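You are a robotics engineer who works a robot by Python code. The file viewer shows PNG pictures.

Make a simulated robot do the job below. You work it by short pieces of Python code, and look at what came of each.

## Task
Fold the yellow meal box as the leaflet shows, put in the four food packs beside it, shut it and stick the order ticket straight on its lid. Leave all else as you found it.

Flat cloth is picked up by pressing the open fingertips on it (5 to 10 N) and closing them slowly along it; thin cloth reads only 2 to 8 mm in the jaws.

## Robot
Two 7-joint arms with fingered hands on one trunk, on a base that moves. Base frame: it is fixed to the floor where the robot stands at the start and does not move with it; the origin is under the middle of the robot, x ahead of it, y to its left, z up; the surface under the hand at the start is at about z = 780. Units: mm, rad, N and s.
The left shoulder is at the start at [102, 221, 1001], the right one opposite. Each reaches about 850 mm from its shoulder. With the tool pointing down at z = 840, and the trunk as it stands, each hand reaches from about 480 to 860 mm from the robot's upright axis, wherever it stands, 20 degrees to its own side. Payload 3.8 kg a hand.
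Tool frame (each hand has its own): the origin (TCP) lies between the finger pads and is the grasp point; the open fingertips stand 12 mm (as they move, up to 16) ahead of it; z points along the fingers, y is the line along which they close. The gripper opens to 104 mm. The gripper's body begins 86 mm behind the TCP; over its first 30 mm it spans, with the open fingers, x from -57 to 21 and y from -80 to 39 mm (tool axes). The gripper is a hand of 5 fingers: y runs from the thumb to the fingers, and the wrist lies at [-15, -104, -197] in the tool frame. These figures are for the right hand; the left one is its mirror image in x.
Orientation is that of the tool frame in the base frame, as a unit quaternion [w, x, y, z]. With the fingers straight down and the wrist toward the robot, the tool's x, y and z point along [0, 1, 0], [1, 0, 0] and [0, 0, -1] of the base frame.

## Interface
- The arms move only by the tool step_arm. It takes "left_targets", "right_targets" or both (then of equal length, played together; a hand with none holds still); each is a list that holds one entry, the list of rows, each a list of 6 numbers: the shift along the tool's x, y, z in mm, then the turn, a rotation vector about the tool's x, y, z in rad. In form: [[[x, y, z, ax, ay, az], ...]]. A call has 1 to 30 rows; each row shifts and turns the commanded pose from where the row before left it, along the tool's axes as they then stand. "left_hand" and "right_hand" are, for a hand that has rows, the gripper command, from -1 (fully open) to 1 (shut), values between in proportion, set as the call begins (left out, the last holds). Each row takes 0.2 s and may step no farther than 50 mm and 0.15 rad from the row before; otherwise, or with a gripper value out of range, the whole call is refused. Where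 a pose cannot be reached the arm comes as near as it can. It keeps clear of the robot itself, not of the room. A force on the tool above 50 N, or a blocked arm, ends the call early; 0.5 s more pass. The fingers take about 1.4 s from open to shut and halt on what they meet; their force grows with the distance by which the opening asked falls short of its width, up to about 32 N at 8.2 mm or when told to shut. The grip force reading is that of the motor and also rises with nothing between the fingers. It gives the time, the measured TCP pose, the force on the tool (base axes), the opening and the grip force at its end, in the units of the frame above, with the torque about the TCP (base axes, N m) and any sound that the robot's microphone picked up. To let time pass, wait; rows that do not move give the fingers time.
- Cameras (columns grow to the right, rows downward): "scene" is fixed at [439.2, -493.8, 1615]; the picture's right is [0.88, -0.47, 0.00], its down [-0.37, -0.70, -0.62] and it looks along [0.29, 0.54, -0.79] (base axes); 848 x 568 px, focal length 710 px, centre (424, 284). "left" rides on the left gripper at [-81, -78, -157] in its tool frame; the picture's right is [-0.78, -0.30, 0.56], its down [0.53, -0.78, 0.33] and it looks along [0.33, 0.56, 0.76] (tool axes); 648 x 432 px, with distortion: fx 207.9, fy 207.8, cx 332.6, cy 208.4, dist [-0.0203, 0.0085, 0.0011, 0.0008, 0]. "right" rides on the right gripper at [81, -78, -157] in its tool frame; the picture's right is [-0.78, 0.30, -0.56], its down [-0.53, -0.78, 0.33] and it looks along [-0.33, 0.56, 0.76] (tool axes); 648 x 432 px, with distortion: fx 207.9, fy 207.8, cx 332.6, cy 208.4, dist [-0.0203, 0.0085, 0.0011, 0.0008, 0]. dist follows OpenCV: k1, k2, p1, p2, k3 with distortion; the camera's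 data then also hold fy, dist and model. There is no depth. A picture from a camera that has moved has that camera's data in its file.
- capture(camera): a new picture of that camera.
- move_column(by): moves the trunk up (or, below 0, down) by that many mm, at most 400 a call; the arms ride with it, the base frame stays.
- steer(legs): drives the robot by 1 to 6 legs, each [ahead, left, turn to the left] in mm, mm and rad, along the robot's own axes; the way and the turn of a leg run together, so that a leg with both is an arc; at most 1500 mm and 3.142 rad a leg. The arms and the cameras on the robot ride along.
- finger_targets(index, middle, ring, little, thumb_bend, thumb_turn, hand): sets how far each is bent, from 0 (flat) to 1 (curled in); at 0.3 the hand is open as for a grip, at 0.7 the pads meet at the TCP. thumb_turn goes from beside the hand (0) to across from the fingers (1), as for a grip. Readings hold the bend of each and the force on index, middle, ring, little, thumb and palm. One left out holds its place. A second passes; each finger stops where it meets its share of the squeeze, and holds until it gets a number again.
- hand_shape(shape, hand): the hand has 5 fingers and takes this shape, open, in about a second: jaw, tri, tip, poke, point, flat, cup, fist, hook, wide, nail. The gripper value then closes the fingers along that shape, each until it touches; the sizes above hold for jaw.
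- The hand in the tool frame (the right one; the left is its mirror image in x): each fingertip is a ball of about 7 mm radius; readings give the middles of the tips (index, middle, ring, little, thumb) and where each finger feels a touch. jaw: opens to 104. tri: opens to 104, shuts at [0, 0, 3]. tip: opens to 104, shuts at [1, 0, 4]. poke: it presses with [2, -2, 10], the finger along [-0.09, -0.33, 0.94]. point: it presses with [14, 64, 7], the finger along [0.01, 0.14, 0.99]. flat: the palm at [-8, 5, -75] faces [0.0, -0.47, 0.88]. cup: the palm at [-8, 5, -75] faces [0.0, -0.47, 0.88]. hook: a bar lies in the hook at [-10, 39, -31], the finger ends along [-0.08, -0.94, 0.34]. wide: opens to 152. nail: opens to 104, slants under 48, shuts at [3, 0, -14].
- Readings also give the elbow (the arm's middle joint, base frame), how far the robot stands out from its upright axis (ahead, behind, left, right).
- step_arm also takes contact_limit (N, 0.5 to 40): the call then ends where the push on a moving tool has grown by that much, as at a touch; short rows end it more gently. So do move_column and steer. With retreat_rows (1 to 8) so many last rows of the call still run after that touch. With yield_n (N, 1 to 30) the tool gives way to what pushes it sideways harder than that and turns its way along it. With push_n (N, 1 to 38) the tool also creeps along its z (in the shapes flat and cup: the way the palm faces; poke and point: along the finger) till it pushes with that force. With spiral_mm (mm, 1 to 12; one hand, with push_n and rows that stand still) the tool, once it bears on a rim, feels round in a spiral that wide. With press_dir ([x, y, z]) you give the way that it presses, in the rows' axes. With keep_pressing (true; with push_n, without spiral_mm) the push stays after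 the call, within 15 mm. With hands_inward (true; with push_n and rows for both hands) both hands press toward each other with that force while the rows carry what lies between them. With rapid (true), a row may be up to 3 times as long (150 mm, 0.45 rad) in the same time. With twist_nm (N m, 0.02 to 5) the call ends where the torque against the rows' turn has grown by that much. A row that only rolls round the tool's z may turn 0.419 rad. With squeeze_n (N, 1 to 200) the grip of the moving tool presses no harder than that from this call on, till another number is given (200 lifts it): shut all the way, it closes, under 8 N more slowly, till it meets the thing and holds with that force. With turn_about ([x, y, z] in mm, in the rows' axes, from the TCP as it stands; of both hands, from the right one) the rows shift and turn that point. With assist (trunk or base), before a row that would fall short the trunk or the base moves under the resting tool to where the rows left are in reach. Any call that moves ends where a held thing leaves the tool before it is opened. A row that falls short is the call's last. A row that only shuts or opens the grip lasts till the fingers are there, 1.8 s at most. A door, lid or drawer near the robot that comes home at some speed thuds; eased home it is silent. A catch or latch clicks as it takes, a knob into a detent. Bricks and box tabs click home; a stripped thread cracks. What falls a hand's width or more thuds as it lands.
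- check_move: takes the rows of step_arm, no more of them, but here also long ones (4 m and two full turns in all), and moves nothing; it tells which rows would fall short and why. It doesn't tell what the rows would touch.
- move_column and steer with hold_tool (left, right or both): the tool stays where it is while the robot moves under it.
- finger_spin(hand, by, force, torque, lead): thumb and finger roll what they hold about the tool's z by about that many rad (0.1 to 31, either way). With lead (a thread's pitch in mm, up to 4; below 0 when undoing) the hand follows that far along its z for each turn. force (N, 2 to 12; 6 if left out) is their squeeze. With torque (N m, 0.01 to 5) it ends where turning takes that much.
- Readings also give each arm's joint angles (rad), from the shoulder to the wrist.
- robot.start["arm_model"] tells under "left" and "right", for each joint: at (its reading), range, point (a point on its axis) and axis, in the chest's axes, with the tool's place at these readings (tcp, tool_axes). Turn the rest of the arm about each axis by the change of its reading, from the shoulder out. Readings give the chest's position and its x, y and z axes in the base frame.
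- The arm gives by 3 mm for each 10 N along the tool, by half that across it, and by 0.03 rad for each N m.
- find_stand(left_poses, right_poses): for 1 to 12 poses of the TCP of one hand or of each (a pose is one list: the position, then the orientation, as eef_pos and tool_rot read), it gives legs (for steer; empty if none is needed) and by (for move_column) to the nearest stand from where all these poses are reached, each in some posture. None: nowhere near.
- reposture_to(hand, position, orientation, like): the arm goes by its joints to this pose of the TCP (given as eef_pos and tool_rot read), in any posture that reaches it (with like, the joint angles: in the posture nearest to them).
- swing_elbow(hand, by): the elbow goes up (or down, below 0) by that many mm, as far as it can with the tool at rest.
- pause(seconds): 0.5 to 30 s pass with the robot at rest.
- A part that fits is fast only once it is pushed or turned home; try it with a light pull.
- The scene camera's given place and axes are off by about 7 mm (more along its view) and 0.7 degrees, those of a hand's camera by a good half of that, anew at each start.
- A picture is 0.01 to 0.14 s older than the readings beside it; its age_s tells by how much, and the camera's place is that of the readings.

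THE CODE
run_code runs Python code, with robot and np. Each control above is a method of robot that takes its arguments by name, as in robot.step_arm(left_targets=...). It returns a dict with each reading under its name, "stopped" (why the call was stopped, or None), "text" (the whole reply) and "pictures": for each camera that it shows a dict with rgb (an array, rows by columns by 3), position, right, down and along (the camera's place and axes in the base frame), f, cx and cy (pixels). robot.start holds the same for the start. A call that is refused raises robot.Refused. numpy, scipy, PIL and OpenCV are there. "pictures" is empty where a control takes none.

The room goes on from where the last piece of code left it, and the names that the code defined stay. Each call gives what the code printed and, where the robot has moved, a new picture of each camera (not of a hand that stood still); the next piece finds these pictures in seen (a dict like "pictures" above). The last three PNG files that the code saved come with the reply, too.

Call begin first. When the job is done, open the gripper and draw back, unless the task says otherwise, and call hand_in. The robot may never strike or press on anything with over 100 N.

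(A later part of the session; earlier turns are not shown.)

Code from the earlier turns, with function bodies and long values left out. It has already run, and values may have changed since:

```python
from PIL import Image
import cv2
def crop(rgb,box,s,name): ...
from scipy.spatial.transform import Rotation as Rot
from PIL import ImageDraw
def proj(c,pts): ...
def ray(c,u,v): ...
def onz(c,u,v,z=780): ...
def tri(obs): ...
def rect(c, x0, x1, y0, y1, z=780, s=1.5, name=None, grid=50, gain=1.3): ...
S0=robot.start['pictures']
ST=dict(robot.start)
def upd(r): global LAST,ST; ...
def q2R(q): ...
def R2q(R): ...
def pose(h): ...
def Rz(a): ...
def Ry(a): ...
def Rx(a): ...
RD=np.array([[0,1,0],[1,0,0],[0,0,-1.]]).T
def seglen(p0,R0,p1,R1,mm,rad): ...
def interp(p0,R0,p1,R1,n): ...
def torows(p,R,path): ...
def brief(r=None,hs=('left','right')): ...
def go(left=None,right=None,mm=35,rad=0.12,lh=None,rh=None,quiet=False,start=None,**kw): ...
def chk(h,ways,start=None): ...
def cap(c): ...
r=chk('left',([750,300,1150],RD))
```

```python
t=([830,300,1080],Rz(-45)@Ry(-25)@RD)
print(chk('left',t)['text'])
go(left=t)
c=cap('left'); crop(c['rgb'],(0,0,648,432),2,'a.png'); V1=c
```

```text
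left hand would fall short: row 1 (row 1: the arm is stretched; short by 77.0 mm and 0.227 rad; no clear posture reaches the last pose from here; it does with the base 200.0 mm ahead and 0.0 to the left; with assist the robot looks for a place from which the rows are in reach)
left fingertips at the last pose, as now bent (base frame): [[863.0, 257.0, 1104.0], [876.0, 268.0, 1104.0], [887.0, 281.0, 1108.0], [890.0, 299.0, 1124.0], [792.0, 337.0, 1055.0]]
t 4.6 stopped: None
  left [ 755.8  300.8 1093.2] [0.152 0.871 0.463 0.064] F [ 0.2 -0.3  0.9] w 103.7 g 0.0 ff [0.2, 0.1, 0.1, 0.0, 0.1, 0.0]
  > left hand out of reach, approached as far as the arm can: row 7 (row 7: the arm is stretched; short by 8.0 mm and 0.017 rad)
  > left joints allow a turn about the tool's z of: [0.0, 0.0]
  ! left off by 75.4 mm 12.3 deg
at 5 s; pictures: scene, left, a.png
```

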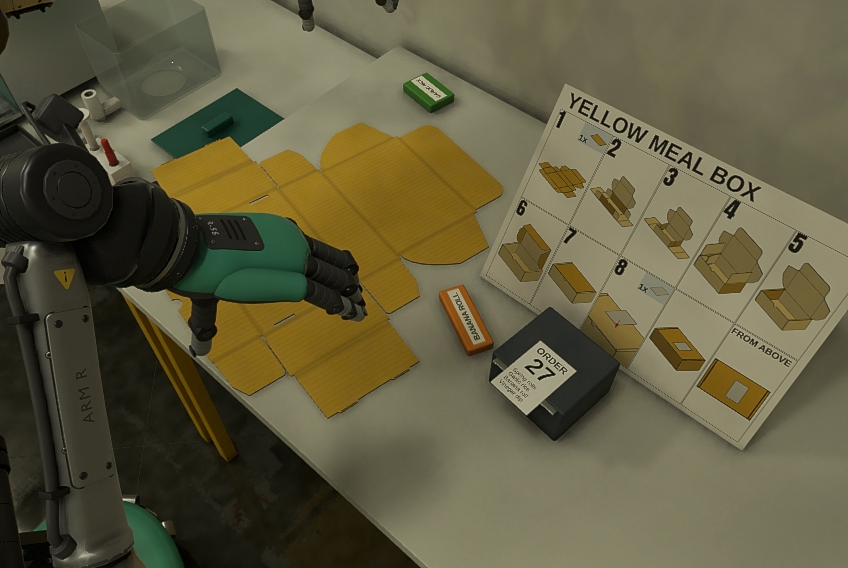

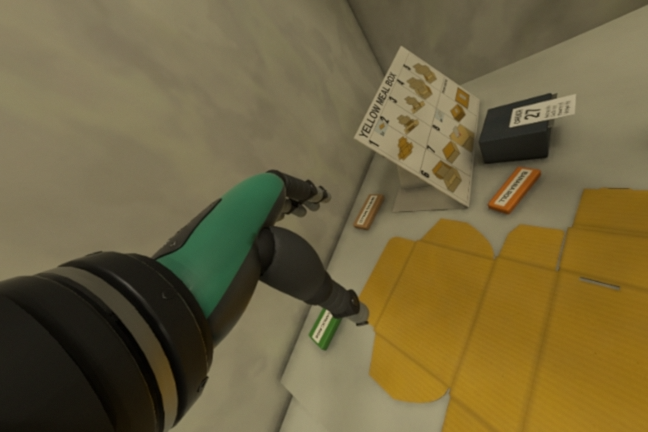

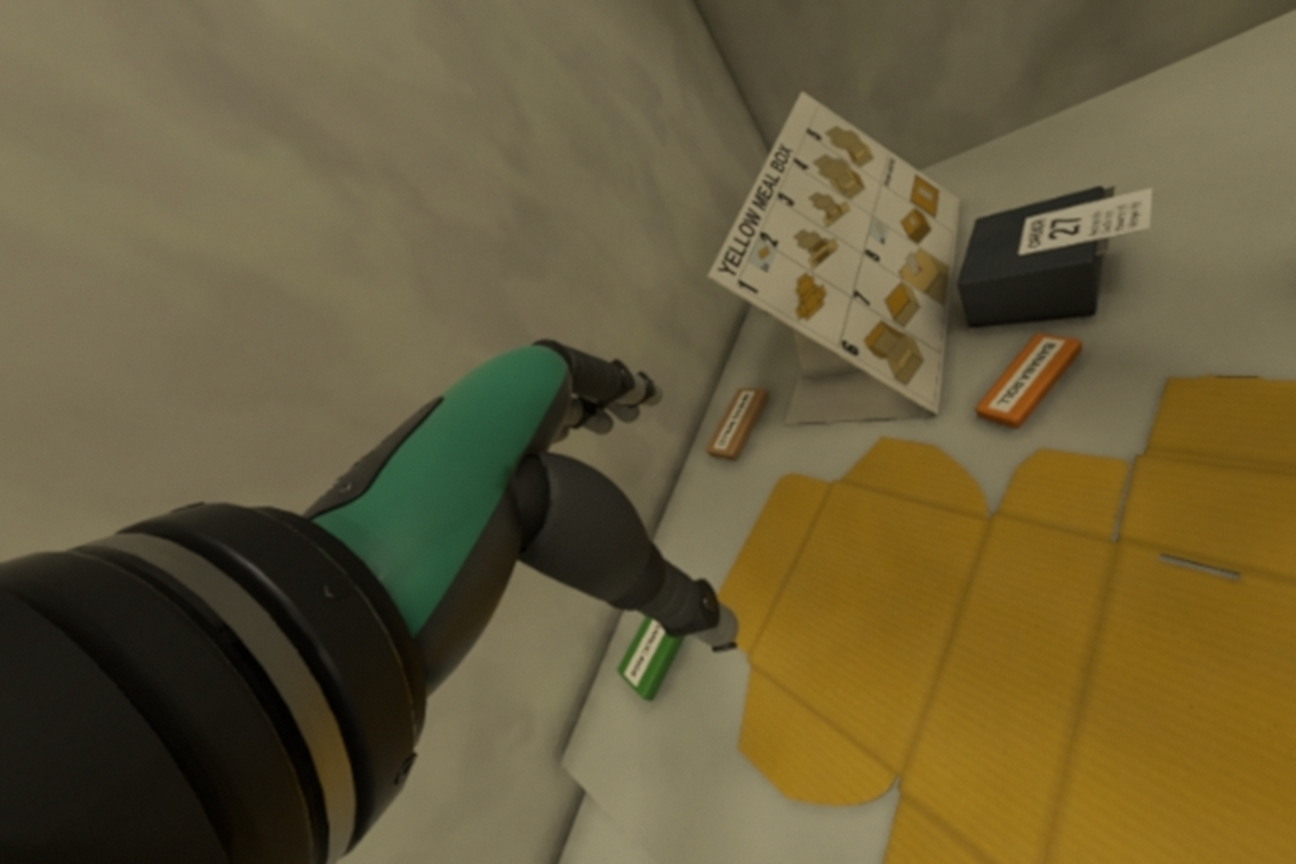

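```python
c=cap('right'); V2=c
rect(c,200,1500,-900,600,name='a.png',s=0.9,grid=100)
rect(V1,400,1600,-900,700,name='b.png',s=0.85,grid=100)
crop(c['rgb'],(200,0,480,280),4,'c.png')
```

```text
at 5 s; pictures: a.png, b.png, c.png
```

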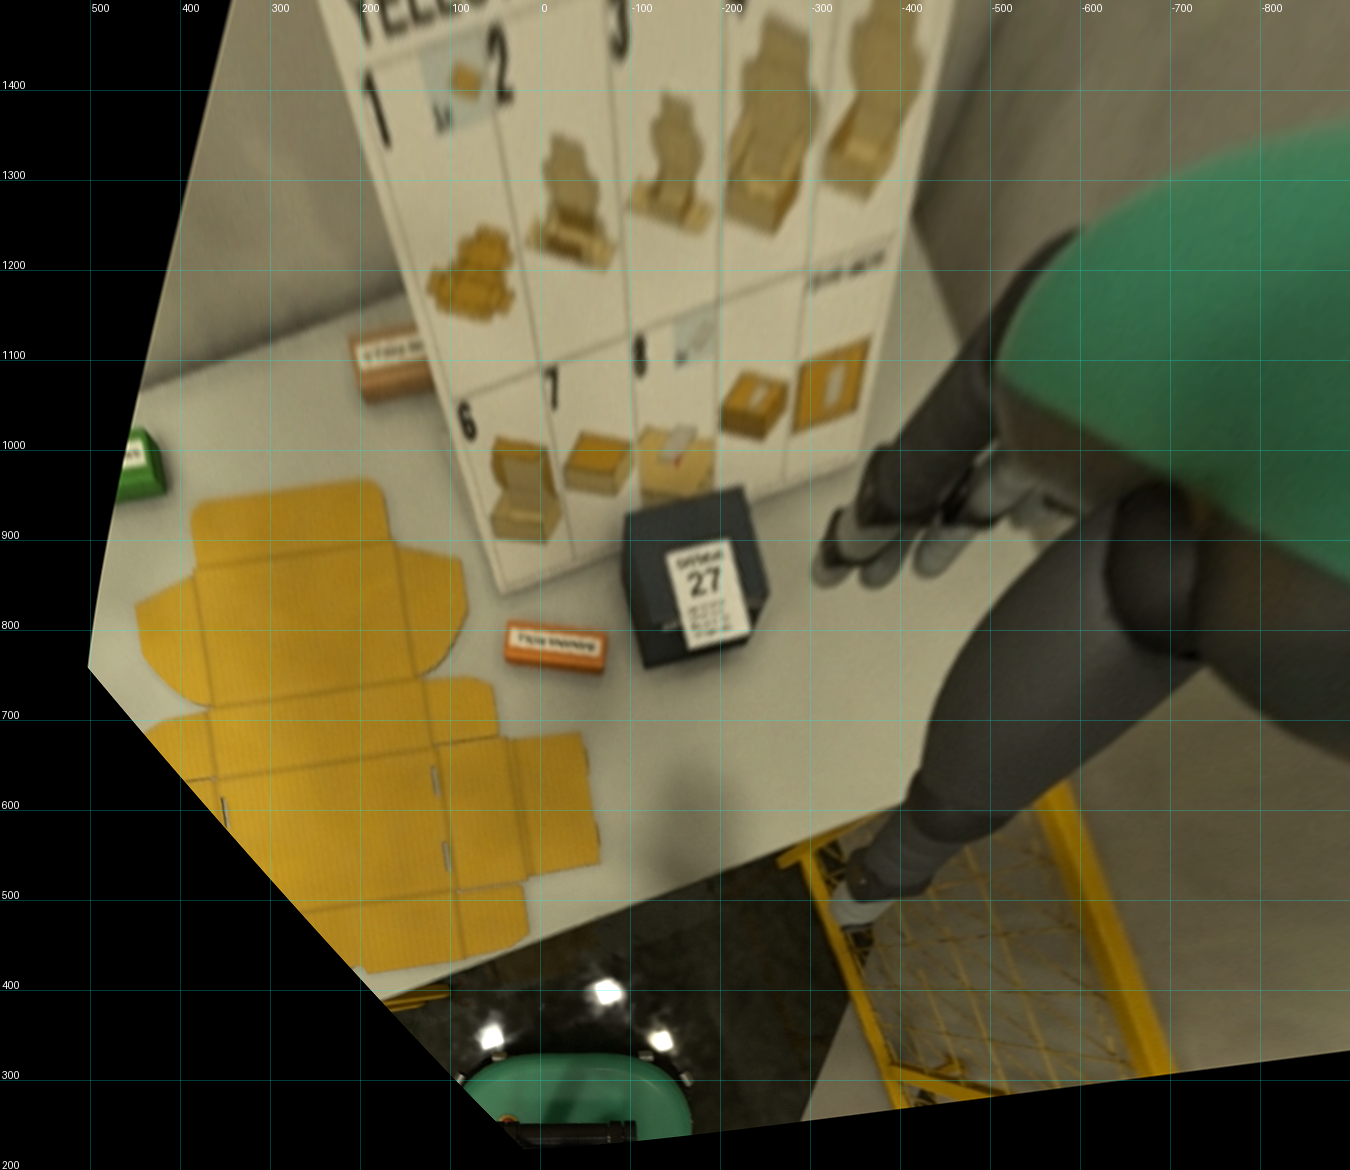

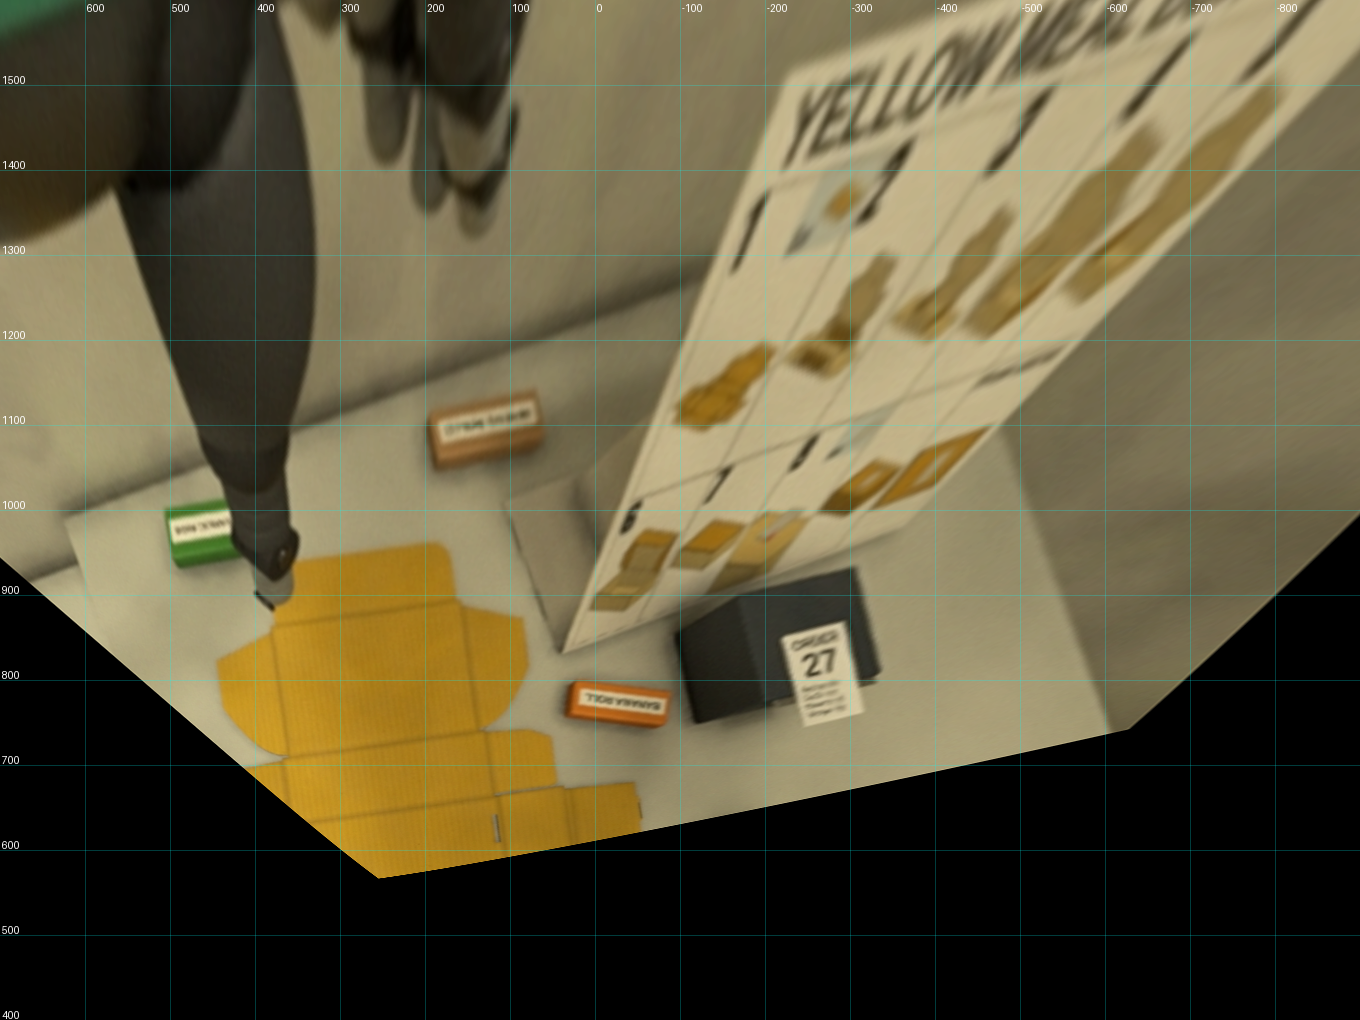

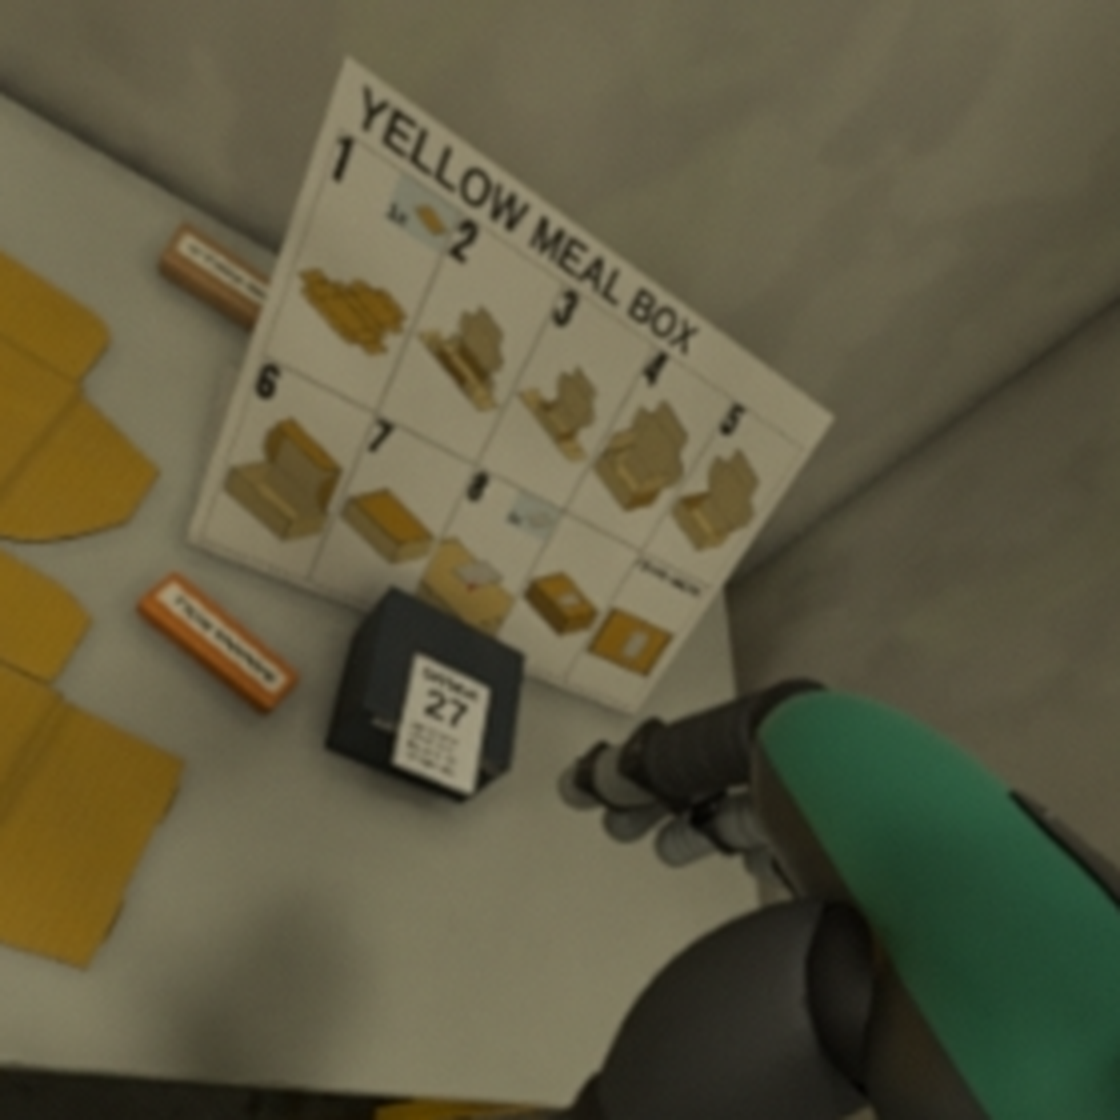

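```python
sc=seen['scene'] if 'scene' in seen else cap('scene')
sc=cap('scene')
crop(sc['rgb'],(0,250,420,568),3,'a.png')
print('leg foot',onz(sc,228,461,0),onz(sc,238,455,0))
crop(V2['rgb'],(0,230,400,432),3,'b.png')
crop(S0['right']['rgb'],(0,230,400,432),3,'c.png')
print(tri([(S0['right'],179,370),(V2,178,357)]))
print(tri([(S0['right'],41,336),(V2,68,328)]))
print(tri([(S0['right'],195,397),(V2,196,383)]))
```

```text
leg foot [357.96460285 363.96353813   0.        ] [3.84351672e+02 3.67503292e+02 2.27373675e-13]
(array([ 289.15747831, -142.62415529,  525.82634929]), [2.4535432030983237, 2.4535432030982647])
(array([226.86304484, 170.38192698, 186.90784125]), [2.2880984133264866, 2.2880984133264524])
(array([ 165.70934945, -283.98479783,  152.70057705]), [3.6276375317559393, 3.6276375317559038])
at 5 s; pictures: a.png, b.png, c.png
```

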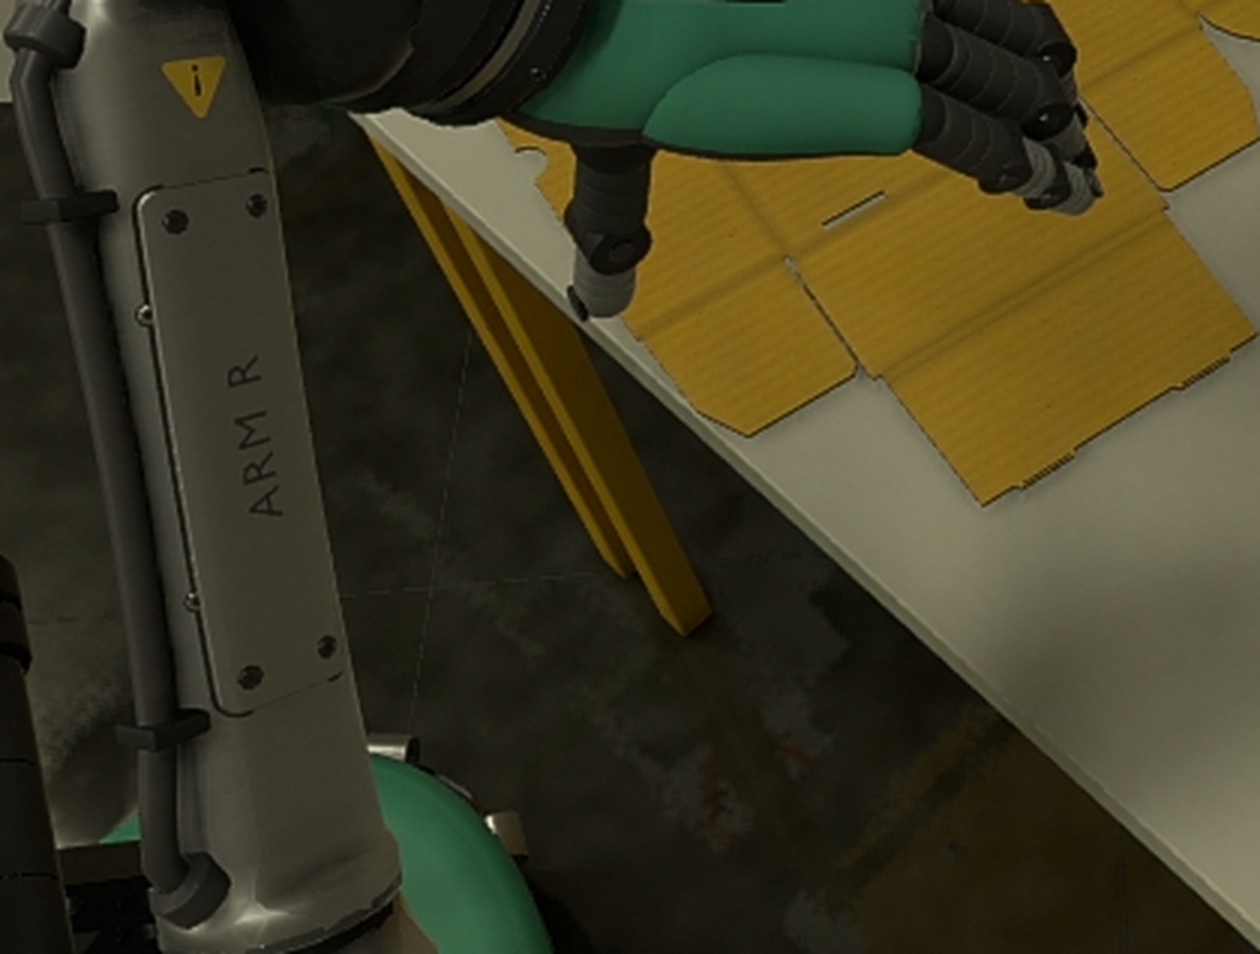

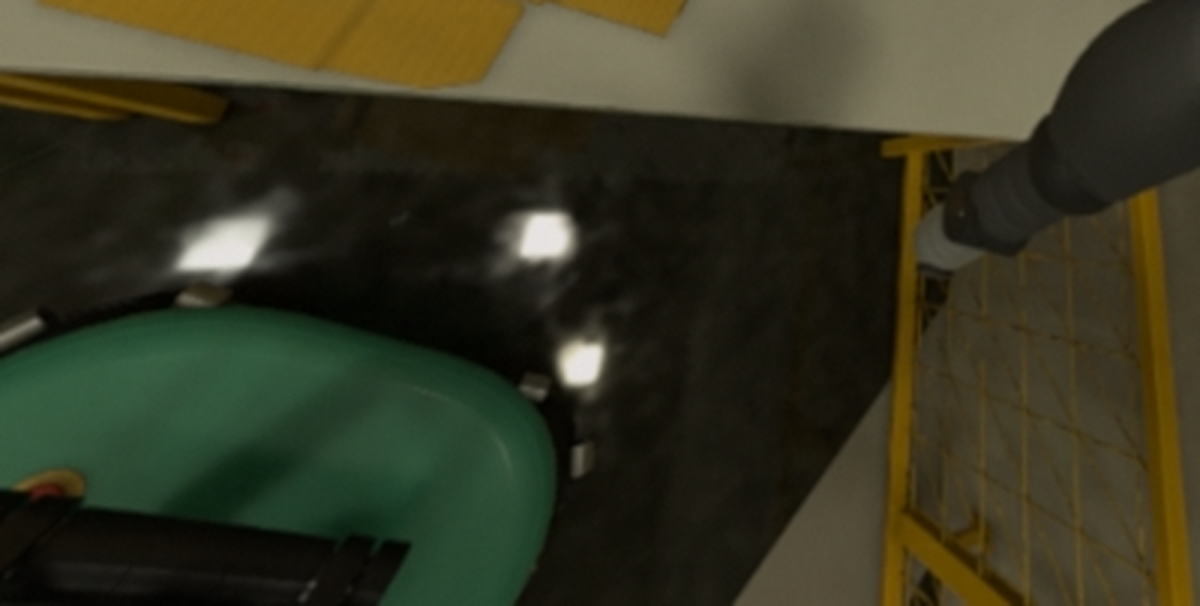

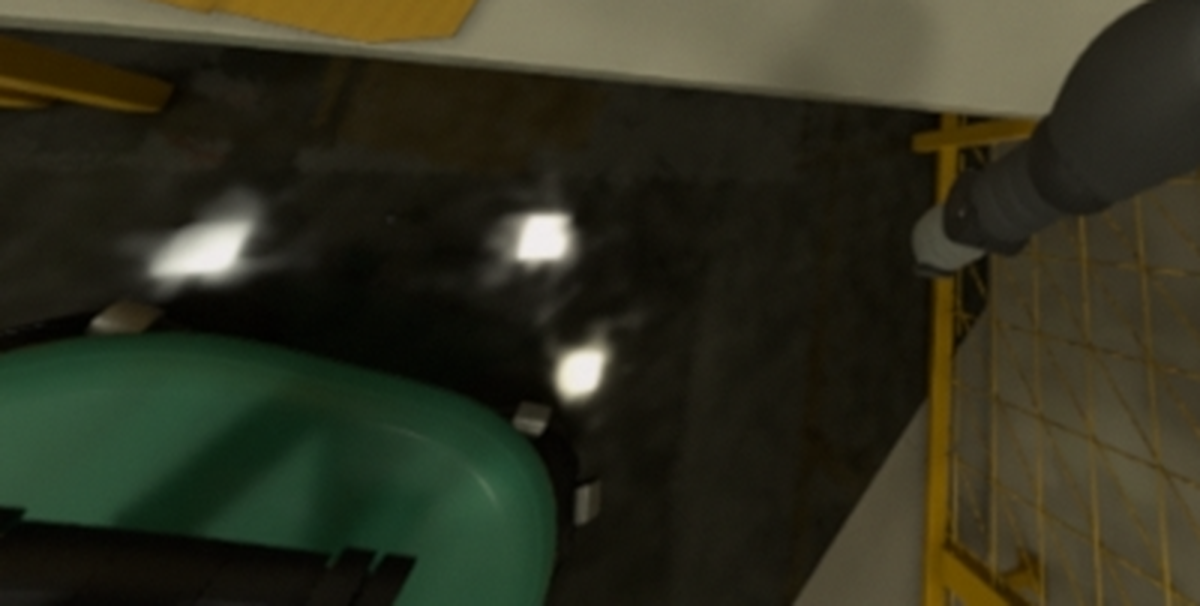

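```python
def okmove(h,ways):
    r=chk(h,ways); k=h+' hand would fall short'
    return r.get(k)
def sgo(left=None,right=None,**kw):
    for h,w in(('left',left),('right',right)):
        if w is not None:
            m=okmove(h,w)
            if m and not str(m).lower().startswith(('no','none')): raise RuntimeError(h+': '+str(m))
    return go(left=left,right=right,**kw)
print(chk('left',([650,300,1100],Rz(-20)@Ry(-20)@RD)))
sgo(left=([650,300,1100],Rz(-20)@Ry(-20)@RD))
r=upd(robot.steer(legs=[[0,-70,0],[0,0,0.36],[130,0,0]])); brief(); print(r['robot x, y, heading'],r['stands out'])
```

```text
{'stopped': None, 'text': 'every row is in reach\nleft fingertips at the last pose, as now bent (base frame): [[699.0, 276.0, 1117.0], [706.0, 292.0, 1116.0], [711.0, 308.0, 1121.0], [708.0, 325.0, 1137.0], [597.0, 319.0, 1078.0]]', 'every row is in reach': '', 'left fingertips at the last pose, as now bent (base frame)': [[699.0, 276.0, 1117.0], [706.0, 292.0, 1116.0], [711.0, 308.0, 1121.0], [708.0, 325.0, 1137.0], [597.0, 319.0, 1078.0]], 'pictures': {}}
t 6.2 stopped: None
  left [ 647.   299.  1099.3] [0.146 0.806 0.565 0.1  ] F [-0.5  0.4  0. ] w 103.7 g 0.0 ff [0.0, 0.0, 0.0, 0.1, 0.0, 0.1]
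  > left joints allow a turn about the tool's z of: [1.396, -1.745]
  ! left off by 3.2 mm 0.4 deg
t 10.1 stopped: None
  left [ 620.8  485.1 1098.9] [0.121 0.691 0.702 0.121] F [ 0.3 -0.4 -0.1] w 103.7 g 0.1 ff [0.0, 0.0, 0.0, 0.1, 0.2, 0.0]
  right [ 633.4   11.2 1146.9] [-0.002  0.569  0.823 -0.001] F [-0.3  0.1  0.7] w 103.7 g 0.1 ff [0.0, 0.0, 0.0, 0.0, 0.0, 0.1]
[121.8, -24.7, 0.357] [720.0, 343.0, 473.0, 459.0]
at 10 s; pictures: scene, right, left
```

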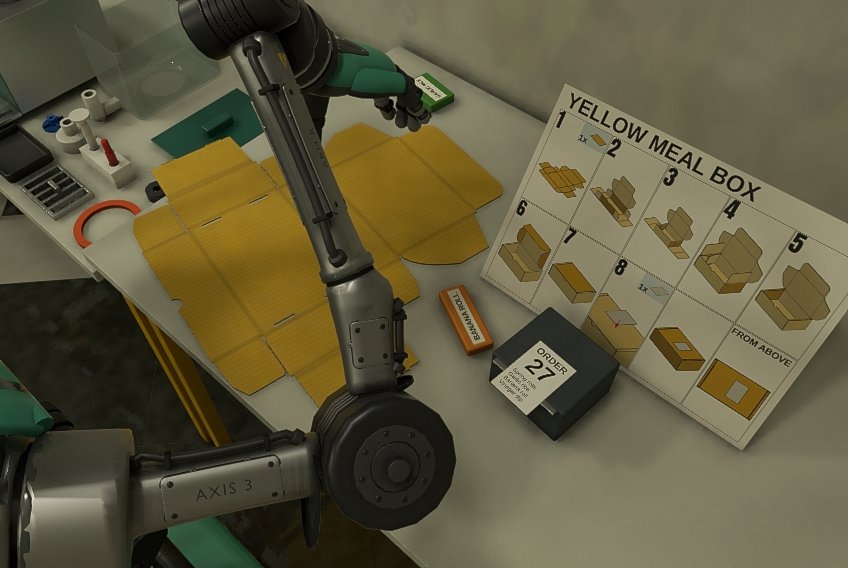

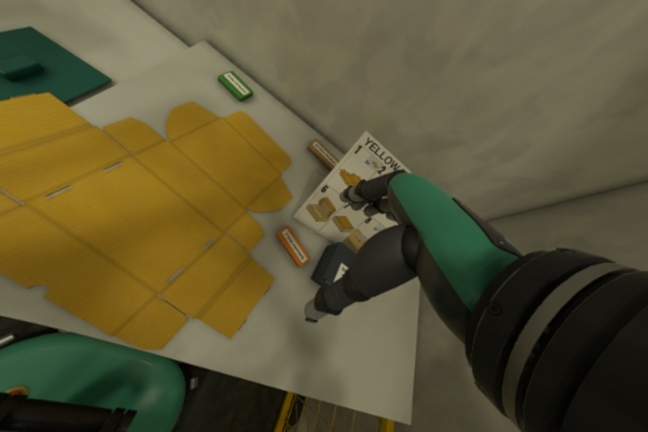

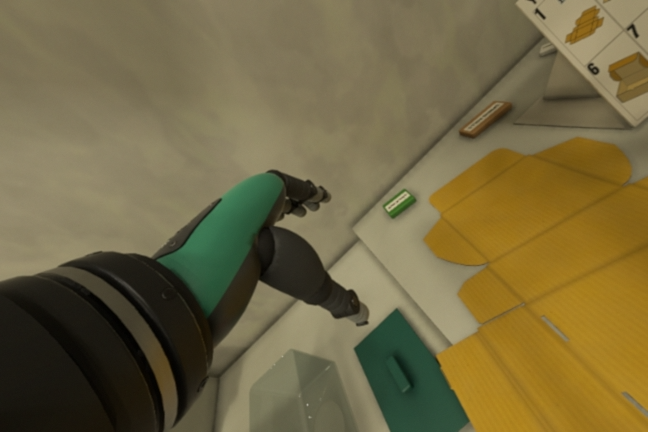

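```python
TA=20.5; RT=Rz(TA)   # table frame -> base
def camT(c):
    c=dict(c)
    if c.get('T'): return c
    for k in('position','right','down','along'): c[k]=RT.T@np.array(c[k],float)
    c['T']=True; return c
def pose(h): return RT.T@np.array(ST[h+'_eef_pos'],float),RT.T@q2R(ST[h+'_tool_rot'])
def force(h): return RT.T@np.array(ST[h+'_contact_force'],float)
def tips(h):
    p,R=pose(h); return np.array(ST[h+'_fingertips'])@R.T+p
def cap(c): return camT(robot.capture(camera=c)['pictures'][c])
def brief(r=None,hs=('left','right')):
    r=r or LAST
    print('t',r.get('time'),'stopped:',r.get('stopped'))
    for h in hs:
        p,R=pose(h)
        print(' ',h,np.round(p,1),'z',np.round(R[:,2],2),'y',np.round(R[:,1],2),'F',np.round(force(h),1),'w',r[h+'_width'],'ff',r[h+'_finger forces'])
    known=('time','left_','right_','trunk','robot x','stands','chest')
    for l in r['text'].split('\n'):
        if l.strip() and not l.startswith(known) and 'joints allow' not in l: print('  >',l)
def robxy():
    x,y,t=ST['robot x, y, heading']; p=RT.T@np.array([x,y,0]); return p[0],p[1],np.degrees(t)-TA
S0={k:camT(v) for k,v in S0.items()}; V1=camT(V1);V2=camT(V2)
print(robxy(),pose('left')[0])
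V3=cap('left')
for a in (900,880,860,840):
  for yaw in(-40,-25):
    t=([a,40,1080],Rz(yaw)@Ry(-30)@RD); print(a,yaw,okmove('left',t))
```

```text
(np.float64(105.43655033334599), np.float64(-65.79106211183856), np.float64(-0.04540671382961037)) [ 751.37169573  236.97093672 1098.9       ]
900 -40 None
900 -25 None
880 -40 None
880 -25 None
860 -40 None
860 -25 None
840 -40 None
840 -25 None
at 10 s; pictures: scene
```

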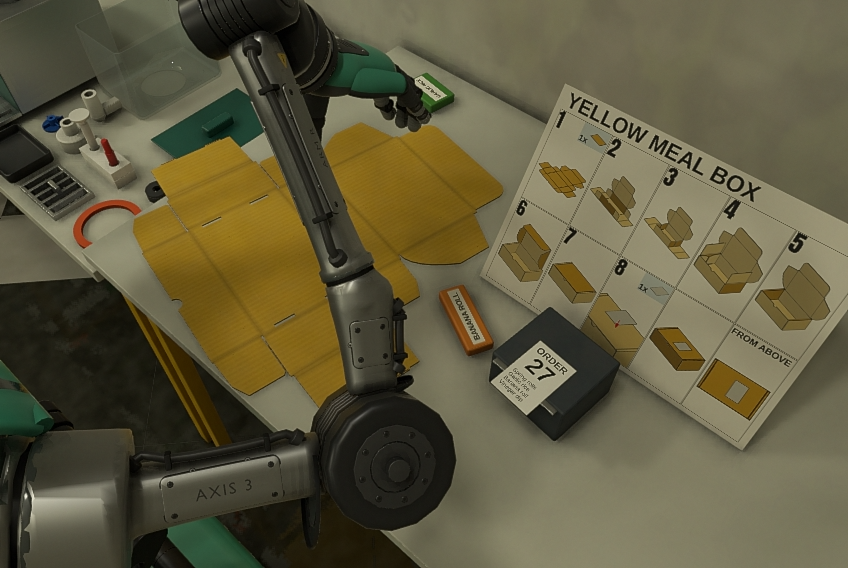

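```python
sgo(left=([900,40,1050],Rz(-40)@Ry(-30)@RD))
V4=cap('left'); crop(V4['rgb'],(300,0,648,300),3.5,'a.png')
rect(V4,700,1250,-850,150,name='b.png',s=1.3,grid=50)
```

```text
t 12.3 stopped: None
  left [ 901.4   38.3 1052. ] z [ 0.38 -0.32 -0.87] y [ 0.66 -0.56  0.5 ] F [ 0.   0.4 -0.6] w 103.7 ff [0.0, 0.0, 0.0, 0.0, 0.0, 0.0]
at 12 s; pictures: scene, left, a.png, b.png
```

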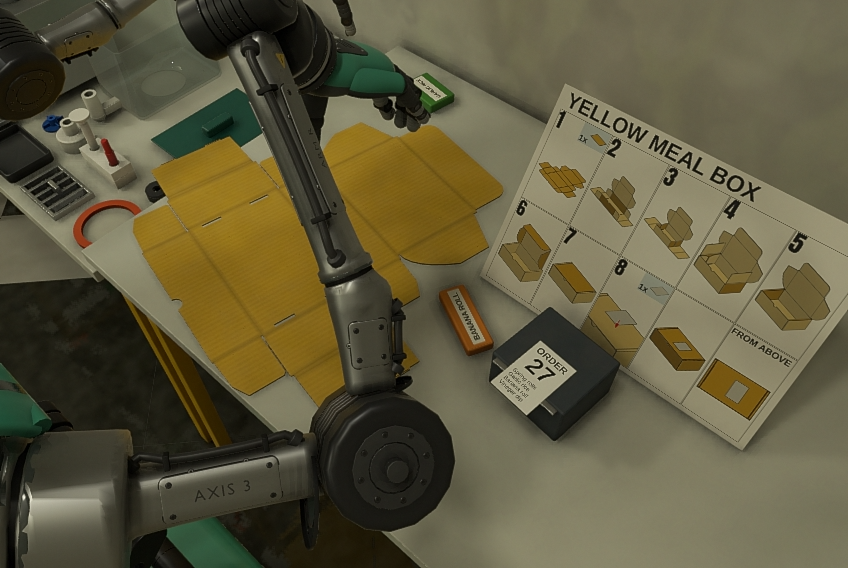

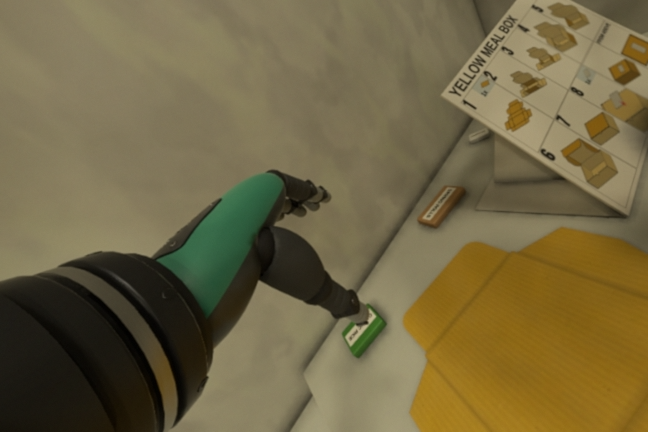

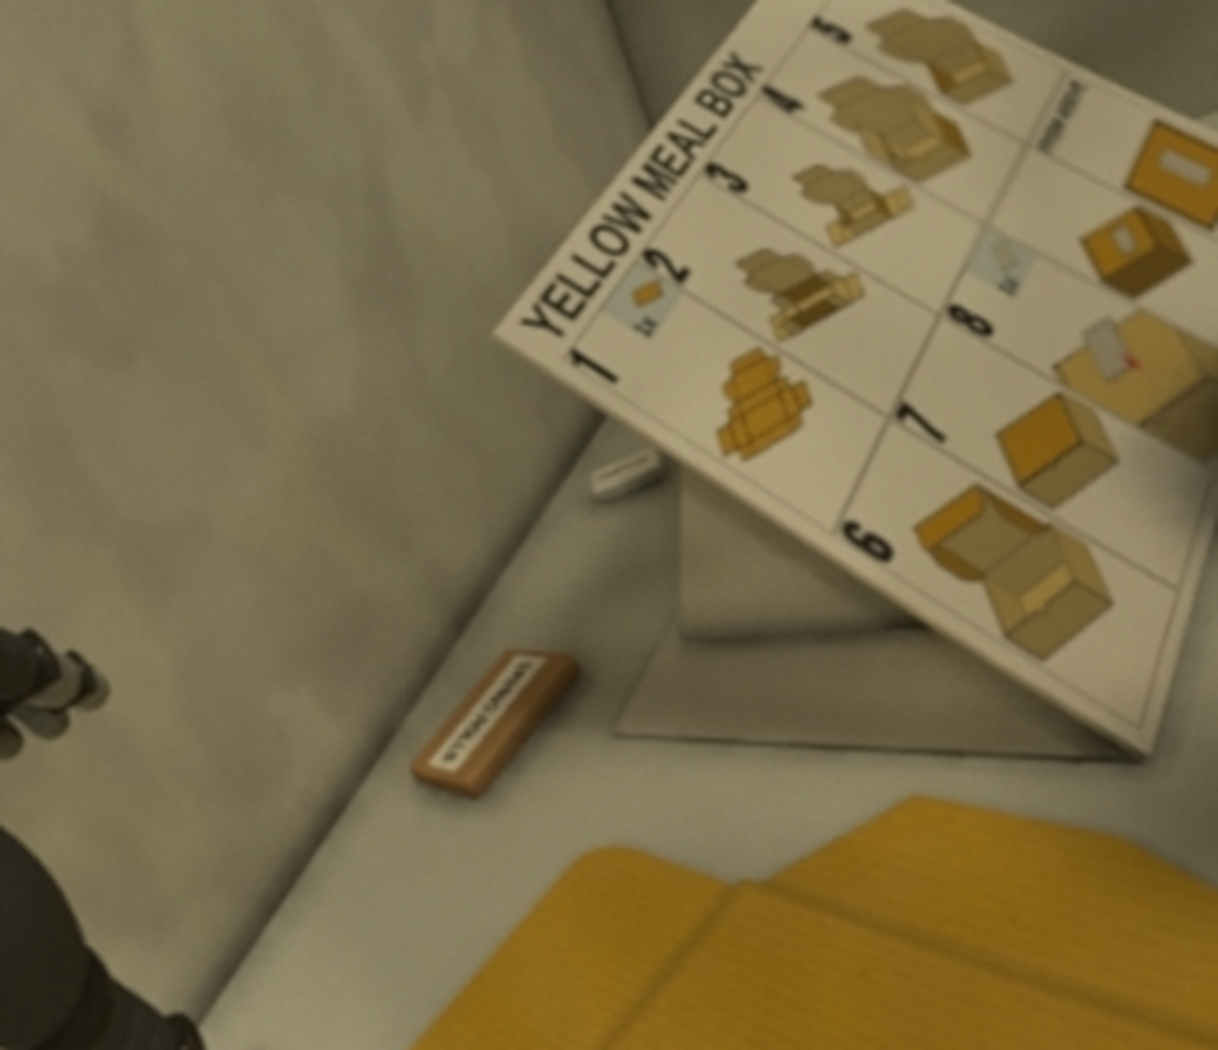

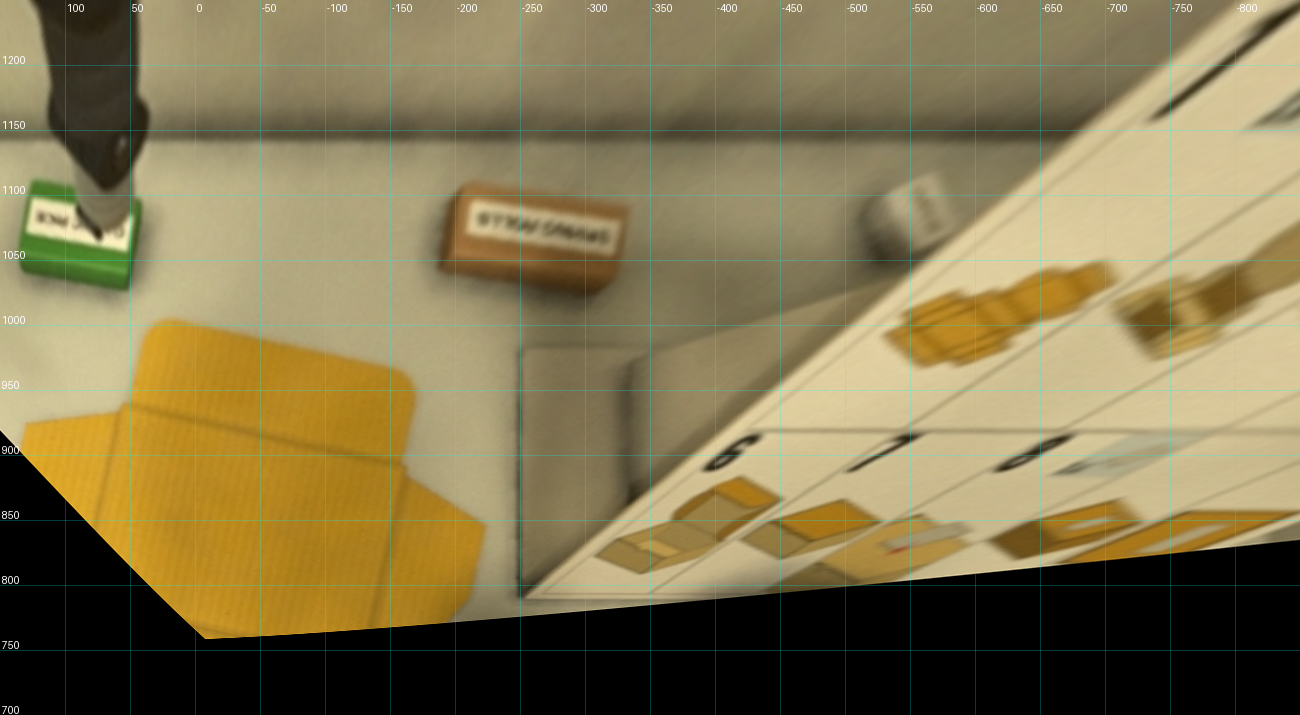

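```python
sgo(left=([720,130,1020],Ry(-20)@RD),right=([680,-230,1050],Ry(-20)@RD))
V5=cap('left');V6=cap('right')
FT={}
for b in (0,0.15,0.3,0.45,0.6,0.7,0.85,1.0):
    r=upd(robot.finger_targets(index=b,middle=b,ring=b,little=b,thumb_bend=0.0,thumb_turn=0.0,hand='right'))
    FT[b]=np.array(r['right_fingertips']); print(b,r['right_bend'],r['right_fingertips'])
r=upd(robot.finger_targets(index=0,middle=0,ring=0,little=0,hand='right'))
for tt in (0,0.5,1):
  for b in (0,0.3,0.7,1.0):
    r=upd(robot.finger_targets(thumb_bend=b,thumb_turn=tt,hand='right')); print(tt,b,r['right_bend'][4:],r['right_fingertips'][4])
for s in('point','poke','flat','hook','nail'):
    r=upd(robot.hand_shape(shape=s,hand='right')); print(s,r['right_bend'],r['right_fingertips'],r['right_width'])
```

```text
t 14.1 stopped: None
  left [ 717.7  130.9 1019.7] z [ 0.35 -0.   -0.94] y [ 0.94 -0.    0.35] F [ 0.1 -0.5  0.5] w 103.7 ff [0.0, 0.0, 0.1, 0.0, 0.0, 0.1]
  right [ 679.5 -229.9 1049.1] z [ 0.34  0.   -0.94] y [0.94 0.   0.34] F [-0.2  0.6  0.6] w 103.7 ff [0.1, 0.0, 0.1, 0.1, 0.0, 0.0]
0 [0.1, 0.02, 0.0, 0.05, 0.08, 0.58] [[10.3, 84.3, -12.5], [-10.6, 102.7, -16.9], [-33.6, 97.2, -23.6], [-51.6, 72.6, -31.4], [59.7, -74.3, -20.7]]
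0.15 [0.14, 0.15, 0.15, 0.16, 0.03, 0.11] [[9.0, 80.4, -7.8], [-10.1, 83.5, -3.4], [-30.4, 80.4, -9.0], [-47.3, 66.6, -25.9], [103.6, -53.2, -74.7]]
0.3 [0.32, 0.3, 0.3, 0.29, 0.0, 0.0] [[6.1, 53.9, 4.3], [-10.7, 59.1, 4.0], [-26.8, 58.7, 0.0], [-43.6, 57.0, -20.2], [106.9, -45.7, -90.3]]
0.45 [0.32, 0.45, 0.44, 0.44, 0.0, 0.0] [[6.3, 54.9, 4.1], [-10.7, 40.6, 3.1], [-26.1, 40.8, 0.1], [-42.6, 42.1, -12.6], [106.9, -45.7, -90.3]]
0.6 [0.44, 0.59, 0.6, 0.47, 0.0, 0.0] [[7.5, 37.0, 8.5], [-10.9, 21.1, 4.0], [-27.3, 21.1, 0.1], [-47.3, 35.7, -11.6], [106.9, -45.7, -90.3]]
0.7 [0.7, 0.7, 0.7, 0.55, 0.0, 0.0] [[6.0, 6.8, 4.8], [-11.2, 7.2, 4.6], [-28.1, 8.1, 0.0], [-42.5, 25.5, -9.5], [106.9, -45.7, -90.3]]
0.85 [0.77, 0.82, 0.82, 0.68, 0.0, 0.0] [[4.9, -9.2, -7.0], [-10.3, -12.8, -18.9], [-23.6, -15.4, -22.6], [-41.1, 8.8, -10.5], [106.9, -45.7, -90.3]]
1.0 [0.87, 0.95, 0.95, 0.78, 0.0, 0.0] [[3.0, -17.8, -30.3], [-9.8, -14.0, -50.5], [-22.8, -18.6, -52.7], [-35.2, -12.8, -20.4], [106.9, -45.7, -90.3]]
0 0 [0.0, 0.0] [107.4, -46.3, -90.2]
0 0.3 [0.35, 0.03] [107.6, -28.9, -79.9]
0 0.7 [0.77, 0.15] [91.2, 14.6, -60.1]
0 1.0 [1.0, 0.09] [40.0, 42.2, -50.7]
0.5 0 [0.03, 0.4] [76.6, -71.6, -34.7]
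0.5 0.3 [0.3, 0.5] [71.4, -56.7, -21.2]
0.5 0.7 [0.08, 0.48] [62.1, -16.9, -10.1]
0.5 1.0 [0.96, 0.26] [34.7, 34.1, -34.0]
1 0 [0.07, 0.54] [65.3, -74.4, -25.5]
1 0.3 [0.32, 0.96] [1.9, -59.7, 2.0]
1 0.7 [0.22, 1.0] [-0.4, -14.9, 4.6]
1 1.0 [0.75, 0.87] [5.3, 16.8, -4.1]
point [0.26, 0.97, 0.98, 0.95, 0.97, 0.6] [[13.9, 66.0, -2.2], [-9.3, -8.3, -51.5], [-24.8, -9.8, -60.0], [-35.8, -9.8, -59.4], [18.1, 33.3, -26.6]] 0.0
poke [0.66, 0.9, 0.93, 0.93, 1.0, 0.95] [[2.8, 6.8, 5.4], [-9.1, -4.1, -41.0], [-25.2, -7.8, -50.4], [-39.4, -8.8, -57.3], [11.6, 1.7, -39.4]] 0.0
flat [0.02, 0.02, 0.05, 0.15, 0.35, 0.17] [[11.0, 94.6, -23.1], [-11.2, 103.6, -15.3], [-31.6, 92.4, -17.6], [-55.7, 66.8, -27.4], [44.1, 54.9, -47.8]] 96.1
hook [0.59, 0.51, 0.55, 0.62, 0.77, 0.15] [[7.8, 34.2, -17.8], [-10.4, 37.5, -8.0], [-28.0, 33.8, -14.3], [-47.1, 25.0, -28.8], [49.7, 48.8, -43.2]] 39.9
nail [0.31, 0.91, 0.92, 0.94, 0.32, 0.93] [[0.4, 58.1, 2.3], [-8.5, -2.8, -46.1], [-26.0, -5.9, -51.2], [-36.4, -7.5, -58.6], [7.6, -54.6, 4.7]] 100.0
at 45 s; pictures: scene, right, left
```

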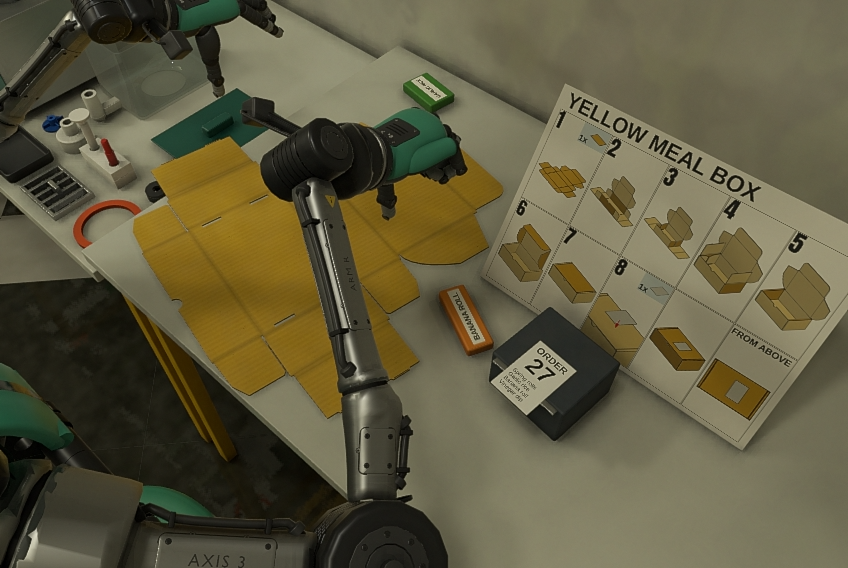

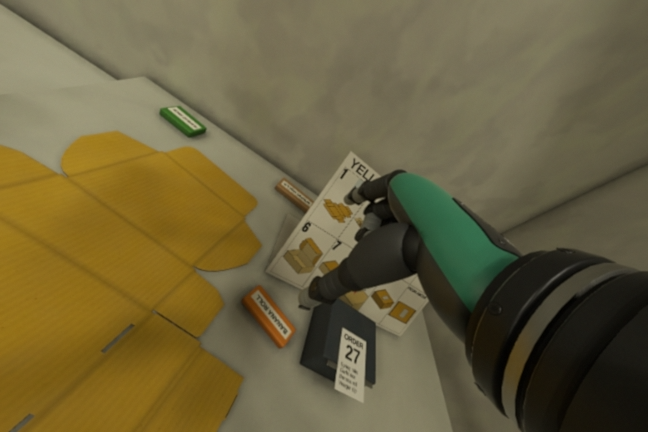

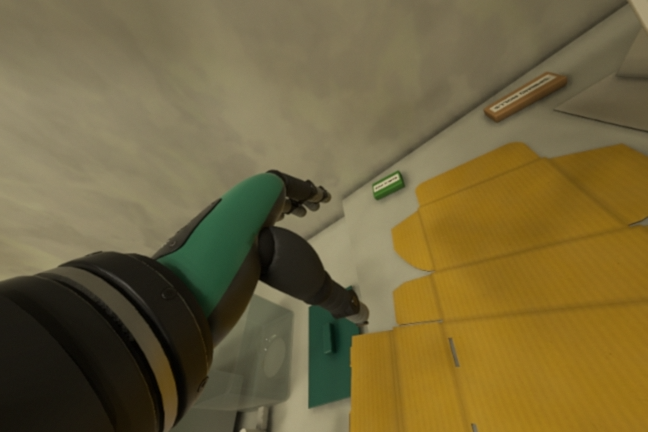

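```python
def grip(h,v,n=6,**kw):
    r=upd(robot.step_arm(**{h+'_targets':[[[0]*6]*n],h+'_hand':v},**kw)); return r
ims=[]
for v in(-0.3,0.1,0.5,1.0):
    r=grip('right',v,8); print(v,r['right_width'],r['right_bend'],r['right_fingertips'][0],r['right_fingertips'][4])
    c=cap('right'); ims.append(Image.fromarray(np.clip(c['rgb']*1.6,0,255).astype(np.uint8)).crop((290,160,450,330)).resize((640,680),Image.LANCZOS))
def sheet(ims,cols,name):
    w=max(i.width for i in ims);h=max(i.height for i in ims);rows=-(-len(ims)//cols)
    S=Image.new('RGB',(w*cols,h*rows))
    for k,i in enumerate(ims): S.paste(i,((k%cols)*w,(k//cols)*h))
    S.save(name)
sheet(ims,2,'a.png')
sc=cap('scene'); crop(np.clip(sc['rgb']*1.6,0,255).astype(np.uint8),(330,90,490,230),6,'b.png')
```

```text
-0.3 70.0 [0.56, 1.0, 1.0, 1.0, 0.5, 1.0] [1.3, 26.7, 0.2] [0.3, -28.2, 2.3]
0.1 45.7 [0.6, 0.93, 0.95, 0.96, 0.39, 1.0] [1.5, 30.9, -12.8] [1.1, -30.7, -14.1]
0.5 26.1 [0.71, 0.93, 0.95, 0.96, 0.5, 1.0] [2.1, 20.0, -12.8] [2.3, -21.0, -15.3]
1.0 0.0 [0.77, 1.0, 1.0, 1.0, 0.52, 1.0] [4.3, 2.8, -13.7] [1.9, -6.5, -14.9]
at 57 s; pictures: scene, right, a.png, b.png
```

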